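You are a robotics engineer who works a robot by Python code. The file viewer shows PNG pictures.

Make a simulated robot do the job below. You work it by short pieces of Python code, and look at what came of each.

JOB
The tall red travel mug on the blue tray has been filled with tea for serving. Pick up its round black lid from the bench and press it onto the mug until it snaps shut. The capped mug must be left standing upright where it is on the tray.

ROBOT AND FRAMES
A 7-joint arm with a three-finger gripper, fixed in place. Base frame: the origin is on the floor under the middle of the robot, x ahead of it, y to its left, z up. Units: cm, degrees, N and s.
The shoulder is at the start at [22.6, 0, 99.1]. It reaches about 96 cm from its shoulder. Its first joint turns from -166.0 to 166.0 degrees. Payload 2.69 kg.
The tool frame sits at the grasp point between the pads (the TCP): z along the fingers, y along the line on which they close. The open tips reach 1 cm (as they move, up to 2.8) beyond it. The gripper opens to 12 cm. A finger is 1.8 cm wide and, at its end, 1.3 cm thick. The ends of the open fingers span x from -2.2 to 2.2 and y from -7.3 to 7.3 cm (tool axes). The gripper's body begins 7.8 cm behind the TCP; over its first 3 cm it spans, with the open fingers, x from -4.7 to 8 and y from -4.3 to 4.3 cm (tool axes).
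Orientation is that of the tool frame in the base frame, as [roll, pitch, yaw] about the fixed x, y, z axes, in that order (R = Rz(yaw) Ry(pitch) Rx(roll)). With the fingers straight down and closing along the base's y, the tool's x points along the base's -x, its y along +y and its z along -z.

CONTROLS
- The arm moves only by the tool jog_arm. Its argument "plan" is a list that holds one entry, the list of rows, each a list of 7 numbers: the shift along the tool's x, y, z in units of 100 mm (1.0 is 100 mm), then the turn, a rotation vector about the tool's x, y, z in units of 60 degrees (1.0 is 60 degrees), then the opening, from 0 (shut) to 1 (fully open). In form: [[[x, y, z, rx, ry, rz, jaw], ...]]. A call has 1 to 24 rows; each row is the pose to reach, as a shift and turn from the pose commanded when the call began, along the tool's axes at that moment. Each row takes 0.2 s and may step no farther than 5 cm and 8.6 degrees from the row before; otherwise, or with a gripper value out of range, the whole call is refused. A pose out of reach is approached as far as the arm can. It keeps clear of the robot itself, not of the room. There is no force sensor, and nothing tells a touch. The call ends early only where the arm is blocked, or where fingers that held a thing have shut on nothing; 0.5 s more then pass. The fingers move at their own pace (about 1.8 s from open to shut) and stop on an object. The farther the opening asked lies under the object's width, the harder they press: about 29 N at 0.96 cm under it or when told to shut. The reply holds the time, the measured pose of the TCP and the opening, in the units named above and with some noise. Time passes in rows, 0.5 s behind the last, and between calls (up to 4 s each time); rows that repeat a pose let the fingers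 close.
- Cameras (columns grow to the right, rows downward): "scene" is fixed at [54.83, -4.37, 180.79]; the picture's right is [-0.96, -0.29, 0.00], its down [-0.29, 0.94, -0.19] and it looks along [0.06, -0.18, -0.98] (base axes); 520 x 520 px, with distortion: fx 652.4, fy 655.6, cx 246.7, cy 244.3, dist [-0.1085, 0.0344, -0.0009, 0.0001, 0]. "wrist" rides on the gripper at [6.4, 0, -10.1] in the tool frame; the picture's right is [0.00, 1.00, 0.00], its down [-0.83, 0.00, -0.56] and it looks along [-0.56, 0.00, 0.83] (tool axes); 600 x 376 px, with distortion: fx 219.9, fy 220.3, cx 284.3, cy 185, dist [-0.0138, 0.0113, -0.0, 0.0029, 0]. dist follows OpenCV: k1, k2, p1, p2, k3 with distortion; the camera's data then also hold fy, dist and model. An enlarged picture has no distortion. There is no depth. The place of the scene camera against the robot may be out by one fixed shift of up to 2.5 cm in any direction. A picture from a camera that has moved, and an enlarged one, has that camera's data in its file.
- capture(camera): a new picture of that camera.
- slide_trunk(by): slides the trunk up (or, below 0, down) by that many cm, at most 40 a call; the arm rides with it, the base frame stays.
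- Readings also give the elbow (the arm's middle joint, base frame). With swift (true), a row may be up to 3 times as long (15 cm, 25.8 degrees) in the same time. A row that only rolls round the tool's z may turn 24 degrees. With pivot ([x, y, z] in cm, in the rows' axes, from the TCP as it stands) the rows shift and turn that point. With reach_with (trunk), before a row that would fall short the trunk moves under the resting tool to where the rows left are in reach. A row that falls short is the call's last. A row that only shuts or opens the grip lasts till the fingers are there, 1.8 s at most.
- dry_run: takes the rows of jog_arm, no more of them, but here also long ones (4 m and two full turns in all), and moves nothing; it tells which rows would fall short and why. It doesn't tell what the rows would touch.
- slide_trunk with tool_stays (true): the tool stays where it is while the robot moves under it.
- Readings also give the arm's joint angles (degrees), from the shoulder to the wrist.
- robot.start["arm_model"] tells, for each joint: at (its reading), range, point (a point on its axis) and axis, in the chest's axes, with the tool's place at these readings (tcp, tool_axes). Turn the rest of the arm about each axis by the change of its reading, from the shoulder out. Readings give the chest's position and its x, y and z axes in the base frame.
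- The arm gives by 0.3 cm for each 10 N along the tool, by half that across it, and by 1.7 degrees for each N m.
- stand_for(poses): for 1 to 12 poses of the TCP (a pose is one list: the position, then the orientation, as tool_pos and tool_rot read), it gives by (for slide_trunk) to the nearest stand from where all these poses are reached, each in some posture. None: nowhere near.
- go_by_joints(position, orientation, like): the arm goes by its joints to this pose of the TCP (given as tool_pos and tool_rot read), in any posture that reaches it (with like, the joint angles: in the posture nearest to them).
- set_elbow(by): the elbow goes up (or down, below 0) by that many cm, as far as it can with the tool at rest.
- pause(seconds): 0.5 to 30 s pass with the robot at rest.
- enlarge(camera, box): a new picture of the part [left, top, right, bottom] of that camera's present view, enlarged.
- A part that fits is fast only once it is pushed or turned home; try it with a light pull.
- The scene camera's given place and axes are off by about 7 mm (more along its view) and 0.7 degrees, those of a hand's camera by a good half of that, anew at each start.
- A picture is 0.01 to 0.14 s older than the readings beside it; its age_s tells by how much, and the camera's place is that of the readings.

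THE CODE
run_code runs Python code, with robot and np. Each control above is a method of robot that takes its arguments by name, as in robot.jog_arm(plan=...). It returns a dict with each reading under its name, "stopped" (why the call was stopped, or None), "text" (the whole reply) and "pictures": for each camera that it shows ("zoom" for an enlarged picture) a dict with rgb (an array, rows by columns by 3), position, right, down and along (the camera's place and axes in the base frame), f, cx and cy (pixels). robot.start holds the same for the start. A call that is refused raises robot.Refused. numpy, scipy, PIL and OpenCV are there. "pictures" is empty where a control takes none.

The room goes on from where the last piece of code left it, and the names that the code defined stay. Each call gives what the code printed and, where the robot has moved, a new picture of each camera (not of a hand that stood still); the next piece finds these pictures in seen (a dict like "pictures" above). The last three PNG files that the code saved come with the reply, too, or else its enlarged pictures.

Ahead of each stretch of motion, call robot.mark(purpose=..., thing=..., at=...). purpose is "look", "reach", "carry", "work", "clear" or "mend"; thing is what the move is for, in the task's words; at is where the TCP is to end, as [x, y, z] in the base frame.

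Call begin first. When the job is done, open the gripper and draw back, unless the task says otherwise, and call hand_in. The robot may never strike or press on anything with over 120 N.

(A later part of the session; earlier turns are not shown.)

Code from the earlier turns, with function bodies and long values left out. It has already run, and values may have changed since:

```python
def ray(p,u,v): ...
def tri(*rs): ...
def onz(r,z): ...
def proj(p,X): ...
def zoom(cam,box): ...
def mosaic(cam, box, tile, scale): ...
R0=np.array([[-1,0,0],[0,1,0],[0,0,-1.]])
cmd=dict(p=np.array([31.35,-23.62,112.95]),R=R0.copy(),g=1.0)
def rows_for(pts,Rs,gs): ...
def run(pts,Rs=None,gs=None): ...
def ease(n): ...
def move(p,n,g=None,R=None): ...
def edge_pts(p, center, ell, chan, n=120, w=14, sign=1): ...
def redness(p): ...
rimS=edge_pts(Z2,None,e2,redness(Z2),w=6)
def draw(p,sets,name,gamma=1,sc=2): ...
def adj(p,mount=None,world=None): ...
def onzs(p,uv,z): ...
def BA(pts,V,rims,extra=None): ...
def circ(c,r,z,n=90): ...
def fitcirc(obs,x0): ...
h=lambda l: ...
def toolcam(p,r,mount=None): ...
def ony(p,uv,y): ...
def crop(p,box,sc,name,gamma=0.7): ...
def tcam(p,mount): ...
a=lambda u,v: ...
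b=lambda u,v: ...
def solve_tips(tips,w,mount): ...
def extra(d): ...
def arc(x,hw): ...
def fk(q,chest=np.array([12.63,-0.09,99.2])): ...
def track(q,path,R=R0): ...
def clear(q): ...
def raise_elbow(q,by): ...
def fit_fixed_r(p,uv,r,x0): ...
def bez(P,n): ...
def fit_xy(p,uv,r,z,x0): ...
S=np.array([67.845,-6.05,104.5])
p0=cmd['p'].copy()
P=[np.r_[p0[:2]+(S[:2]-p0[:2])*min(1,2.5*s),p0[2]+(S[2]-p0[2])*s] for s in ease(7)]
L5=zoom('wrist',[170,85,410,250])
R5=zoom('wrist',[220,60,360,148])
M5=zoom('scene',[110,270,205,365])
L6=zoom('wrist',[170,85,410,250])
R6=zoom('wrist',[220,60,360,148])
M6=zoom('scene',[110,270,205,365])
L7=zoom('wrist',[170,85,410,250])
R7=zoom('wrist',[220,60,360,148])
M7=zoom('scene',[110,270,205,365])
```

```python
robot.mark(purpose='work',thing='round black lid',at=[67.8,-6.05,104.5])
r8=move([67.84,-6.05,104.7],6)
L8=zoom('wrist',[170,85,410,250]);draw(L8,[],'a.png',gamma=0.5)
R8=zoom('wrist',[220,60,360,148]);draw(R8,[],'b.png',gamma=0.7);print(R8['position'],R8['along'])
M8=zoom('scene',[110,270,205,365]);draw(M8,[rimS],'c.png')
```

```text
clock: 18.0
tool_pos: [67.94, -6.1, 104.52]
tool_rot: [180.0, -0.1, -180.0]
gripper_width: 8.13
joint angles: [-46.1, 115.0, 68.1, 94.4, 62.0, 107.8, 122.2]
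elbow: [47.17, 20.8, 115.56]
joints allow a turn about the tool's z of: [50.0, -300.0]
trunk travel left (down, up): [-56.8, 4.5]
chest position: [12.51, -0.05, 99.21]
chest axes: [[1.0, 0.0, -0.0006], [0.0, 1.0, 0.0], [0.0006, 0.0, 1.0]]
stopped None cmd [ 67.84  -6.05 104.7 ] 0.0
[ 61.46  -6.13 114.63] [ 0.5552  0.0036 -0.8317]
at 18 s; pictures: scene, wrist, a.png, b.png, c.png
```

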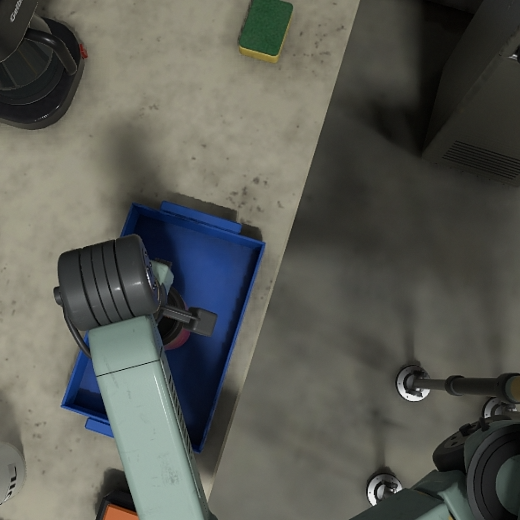

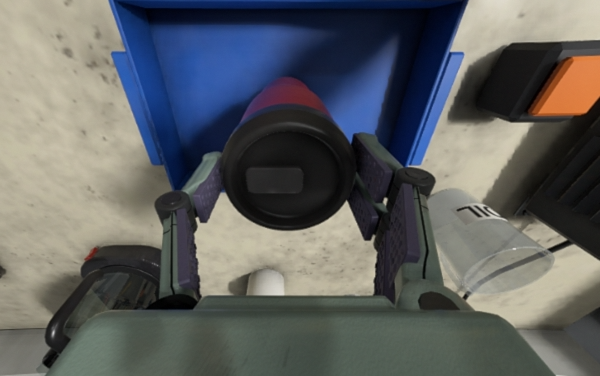

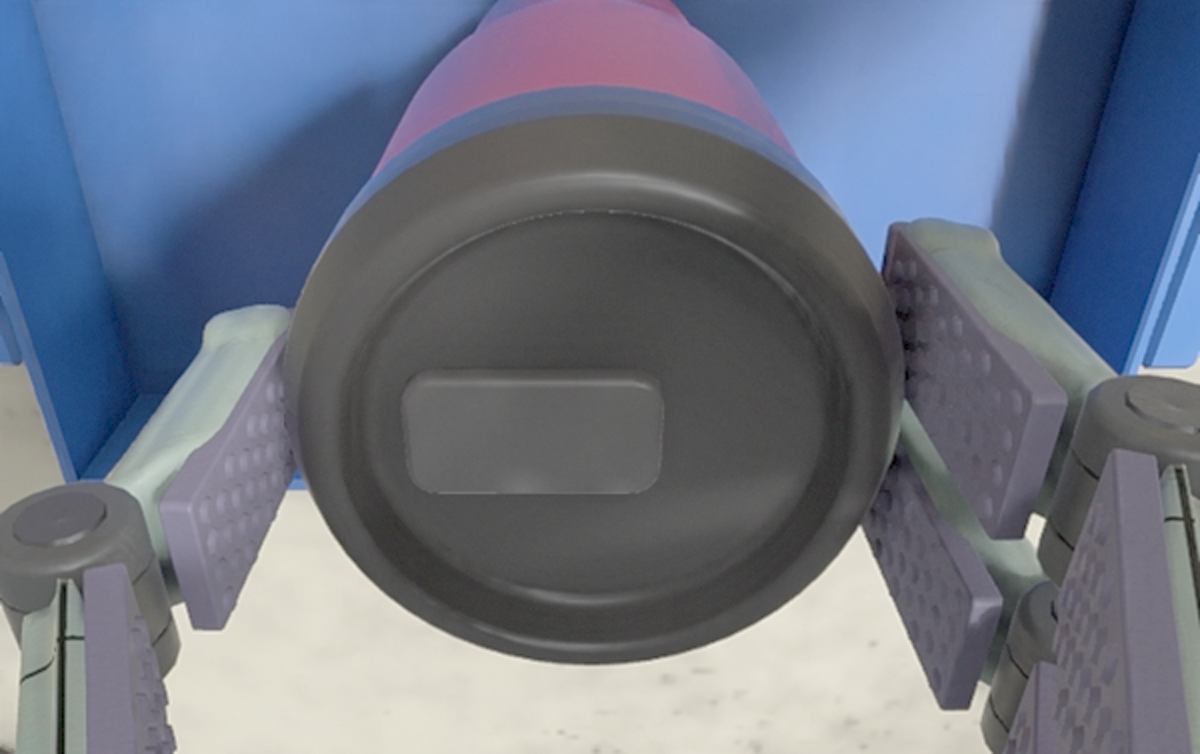

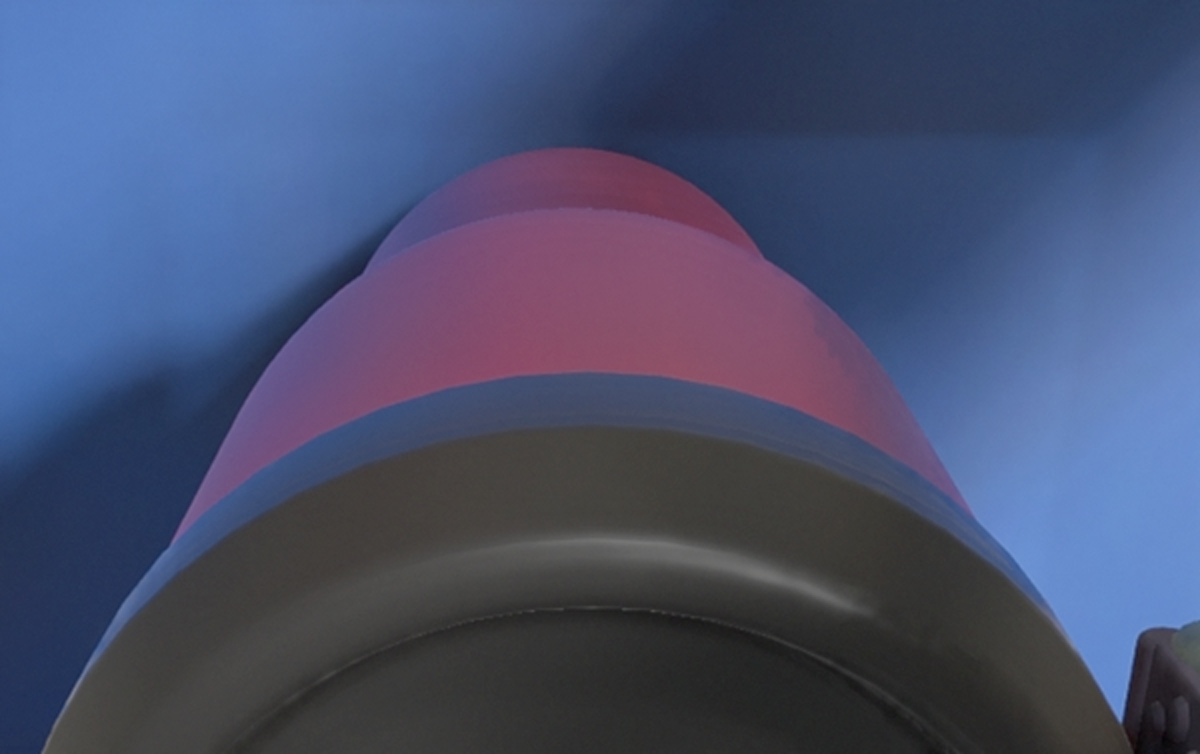

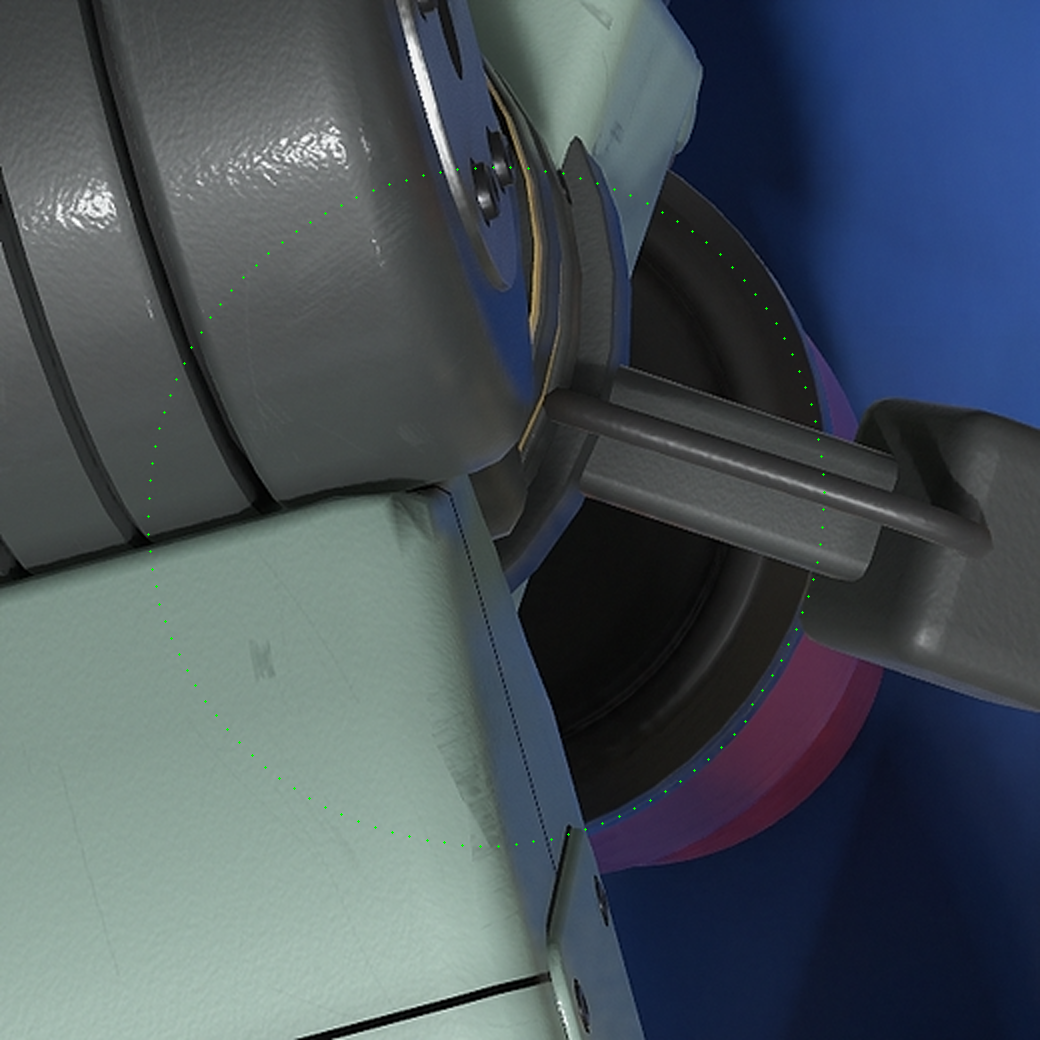

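```python
Dn=np.array([67.80,-6.04,103.75])
back=bez([Dn,Dn+[0,0,9],[65,-6.5,113.5],[56,-8,113.5]],9)
print(robot.dry_run(plan=[rows_for([Dn]+back,[R0]*10,[0.9]*10)])['text'])
robot.mark(purpose='work',thing='capped red travel mug',at=[67.8,-6.05,103.8])
r9=move(Dn,4)
robot.mark(purpose='clear',thing='capped red travel mug',at=[56,-8,113.5])
r10=run([Dn]+back,None,[0.92]*10)
F1=zoom('wrist',[220,110,400,250]);draw(F1,[],'a.png',gamma=0.7)
F2=zoom('scene',[110,270,205,365]);draw(F2,[rimS],'b.png',gamma=0.7)
```

```text
every row is in reach
clock: 19.4
tool_pos: [67.87, -5.99, 103.76]
tool_rot: [-179.9, 0.1, -180.0]
gripper_width: 8.13
joint angles: [-46.7, 115.0, 68.8, 95.6, 62.0, 106.5, 122.2]
elbow: [46.9, 21.06, 115.53]
joints allow a turn about the tool's z of: [50.0, -300.0]
trunk travel left (down, up): [-56.8, 4.5]
chest position: [12.48, -0.05, 99.24]
chest axes: [[1.0, 0.0, -0.0002], [0.0, 1.0, 0.0001], [0.0002, -0.0001, 1.0]]
stopped None cmd [ 67.8   -6.04 103.75] 0.0
clock: 22.3
tool_pos: [56.05, -7.91, 113.4]
tool_rot: [-180.0, 0.3, -179.9]
gripper_width: 11.06
joint angles: [-52.8, 123.5, 52.5, 101.4, 46.2, 112.8, 110.5]
elbow: [42.61, 21.36, 120.8]
joints allow a turn about the tool's z of: [60.0, -280.0]
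trunk travel left (down, up): [-56.8, 4.5]
chest position: [12.47, -0.05, 99.2]
chest axes: [[1.0, 0.0, 0.0], [0.0, 1.0, 0.0], [0.0, 0.0, 1.0]]
stopped None cmd [ 56.   -8.  113.5] 0.92
at 22 s; pictures: scene, wrist, a.png, b.png
```

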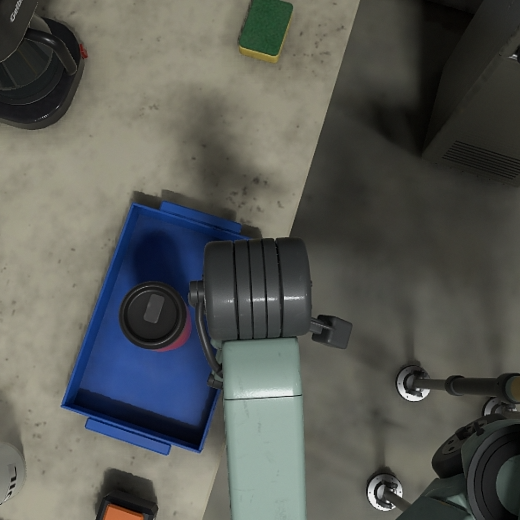

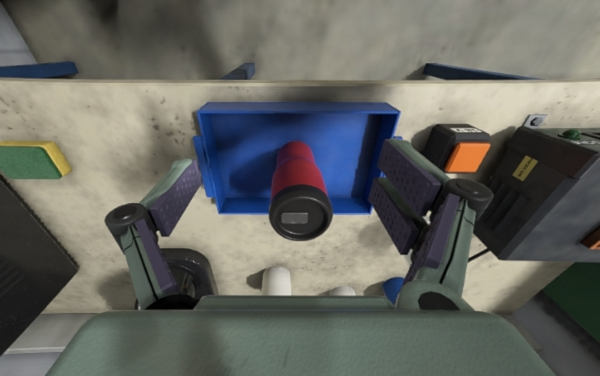

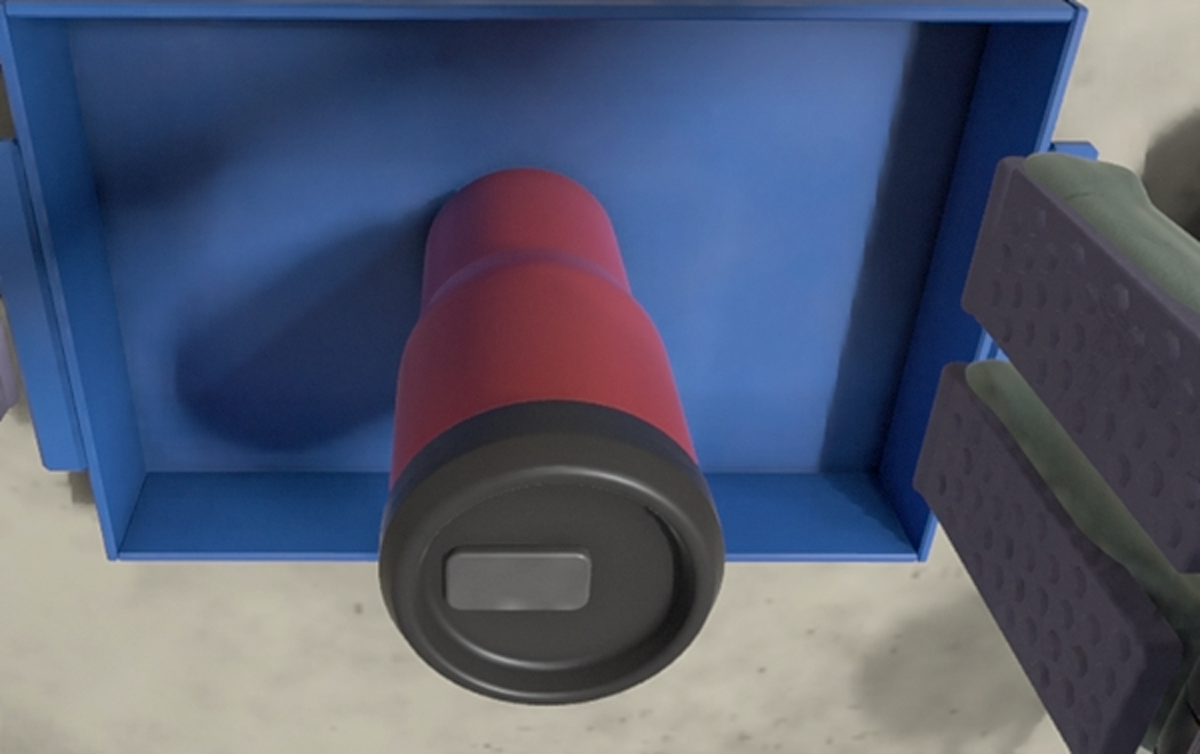

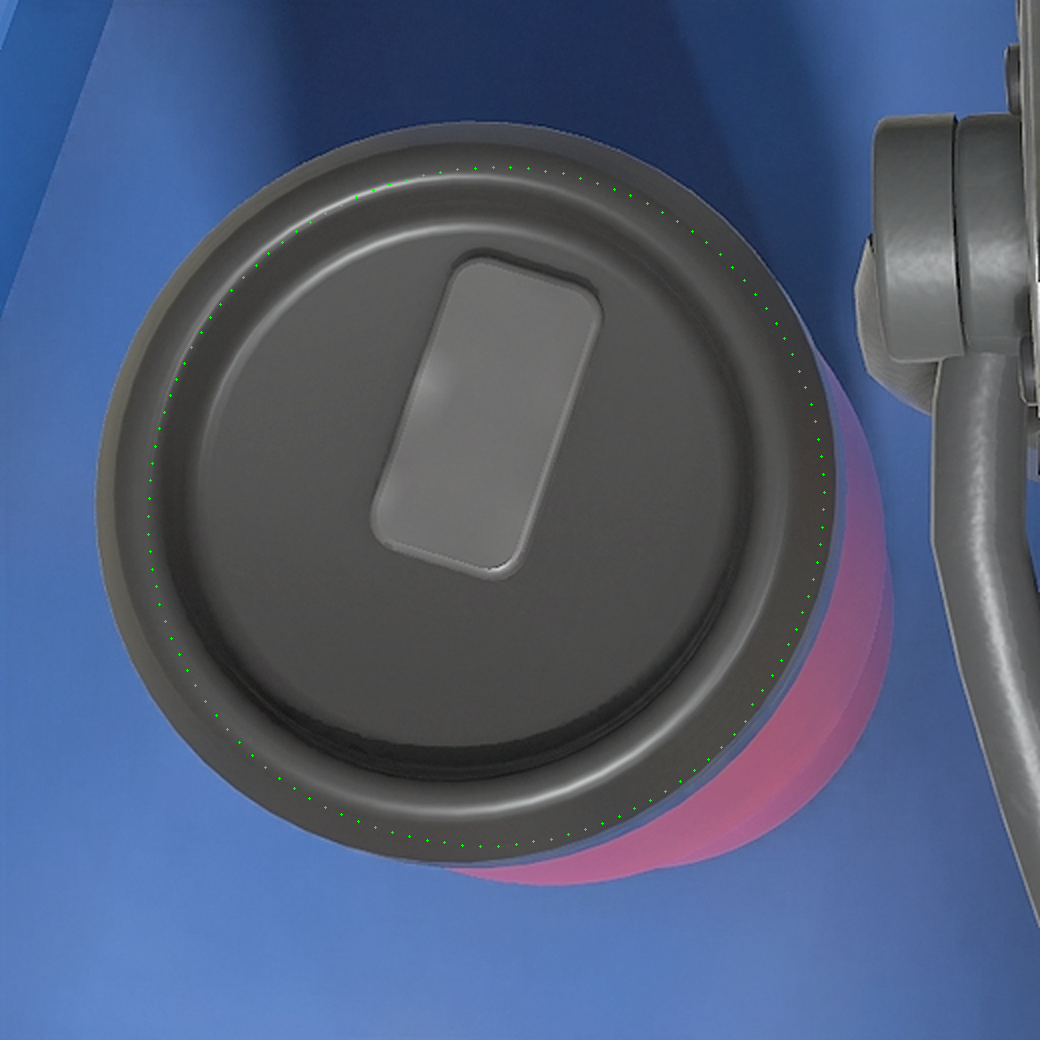

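Request:
hand_in()

```text
Handed in.
```

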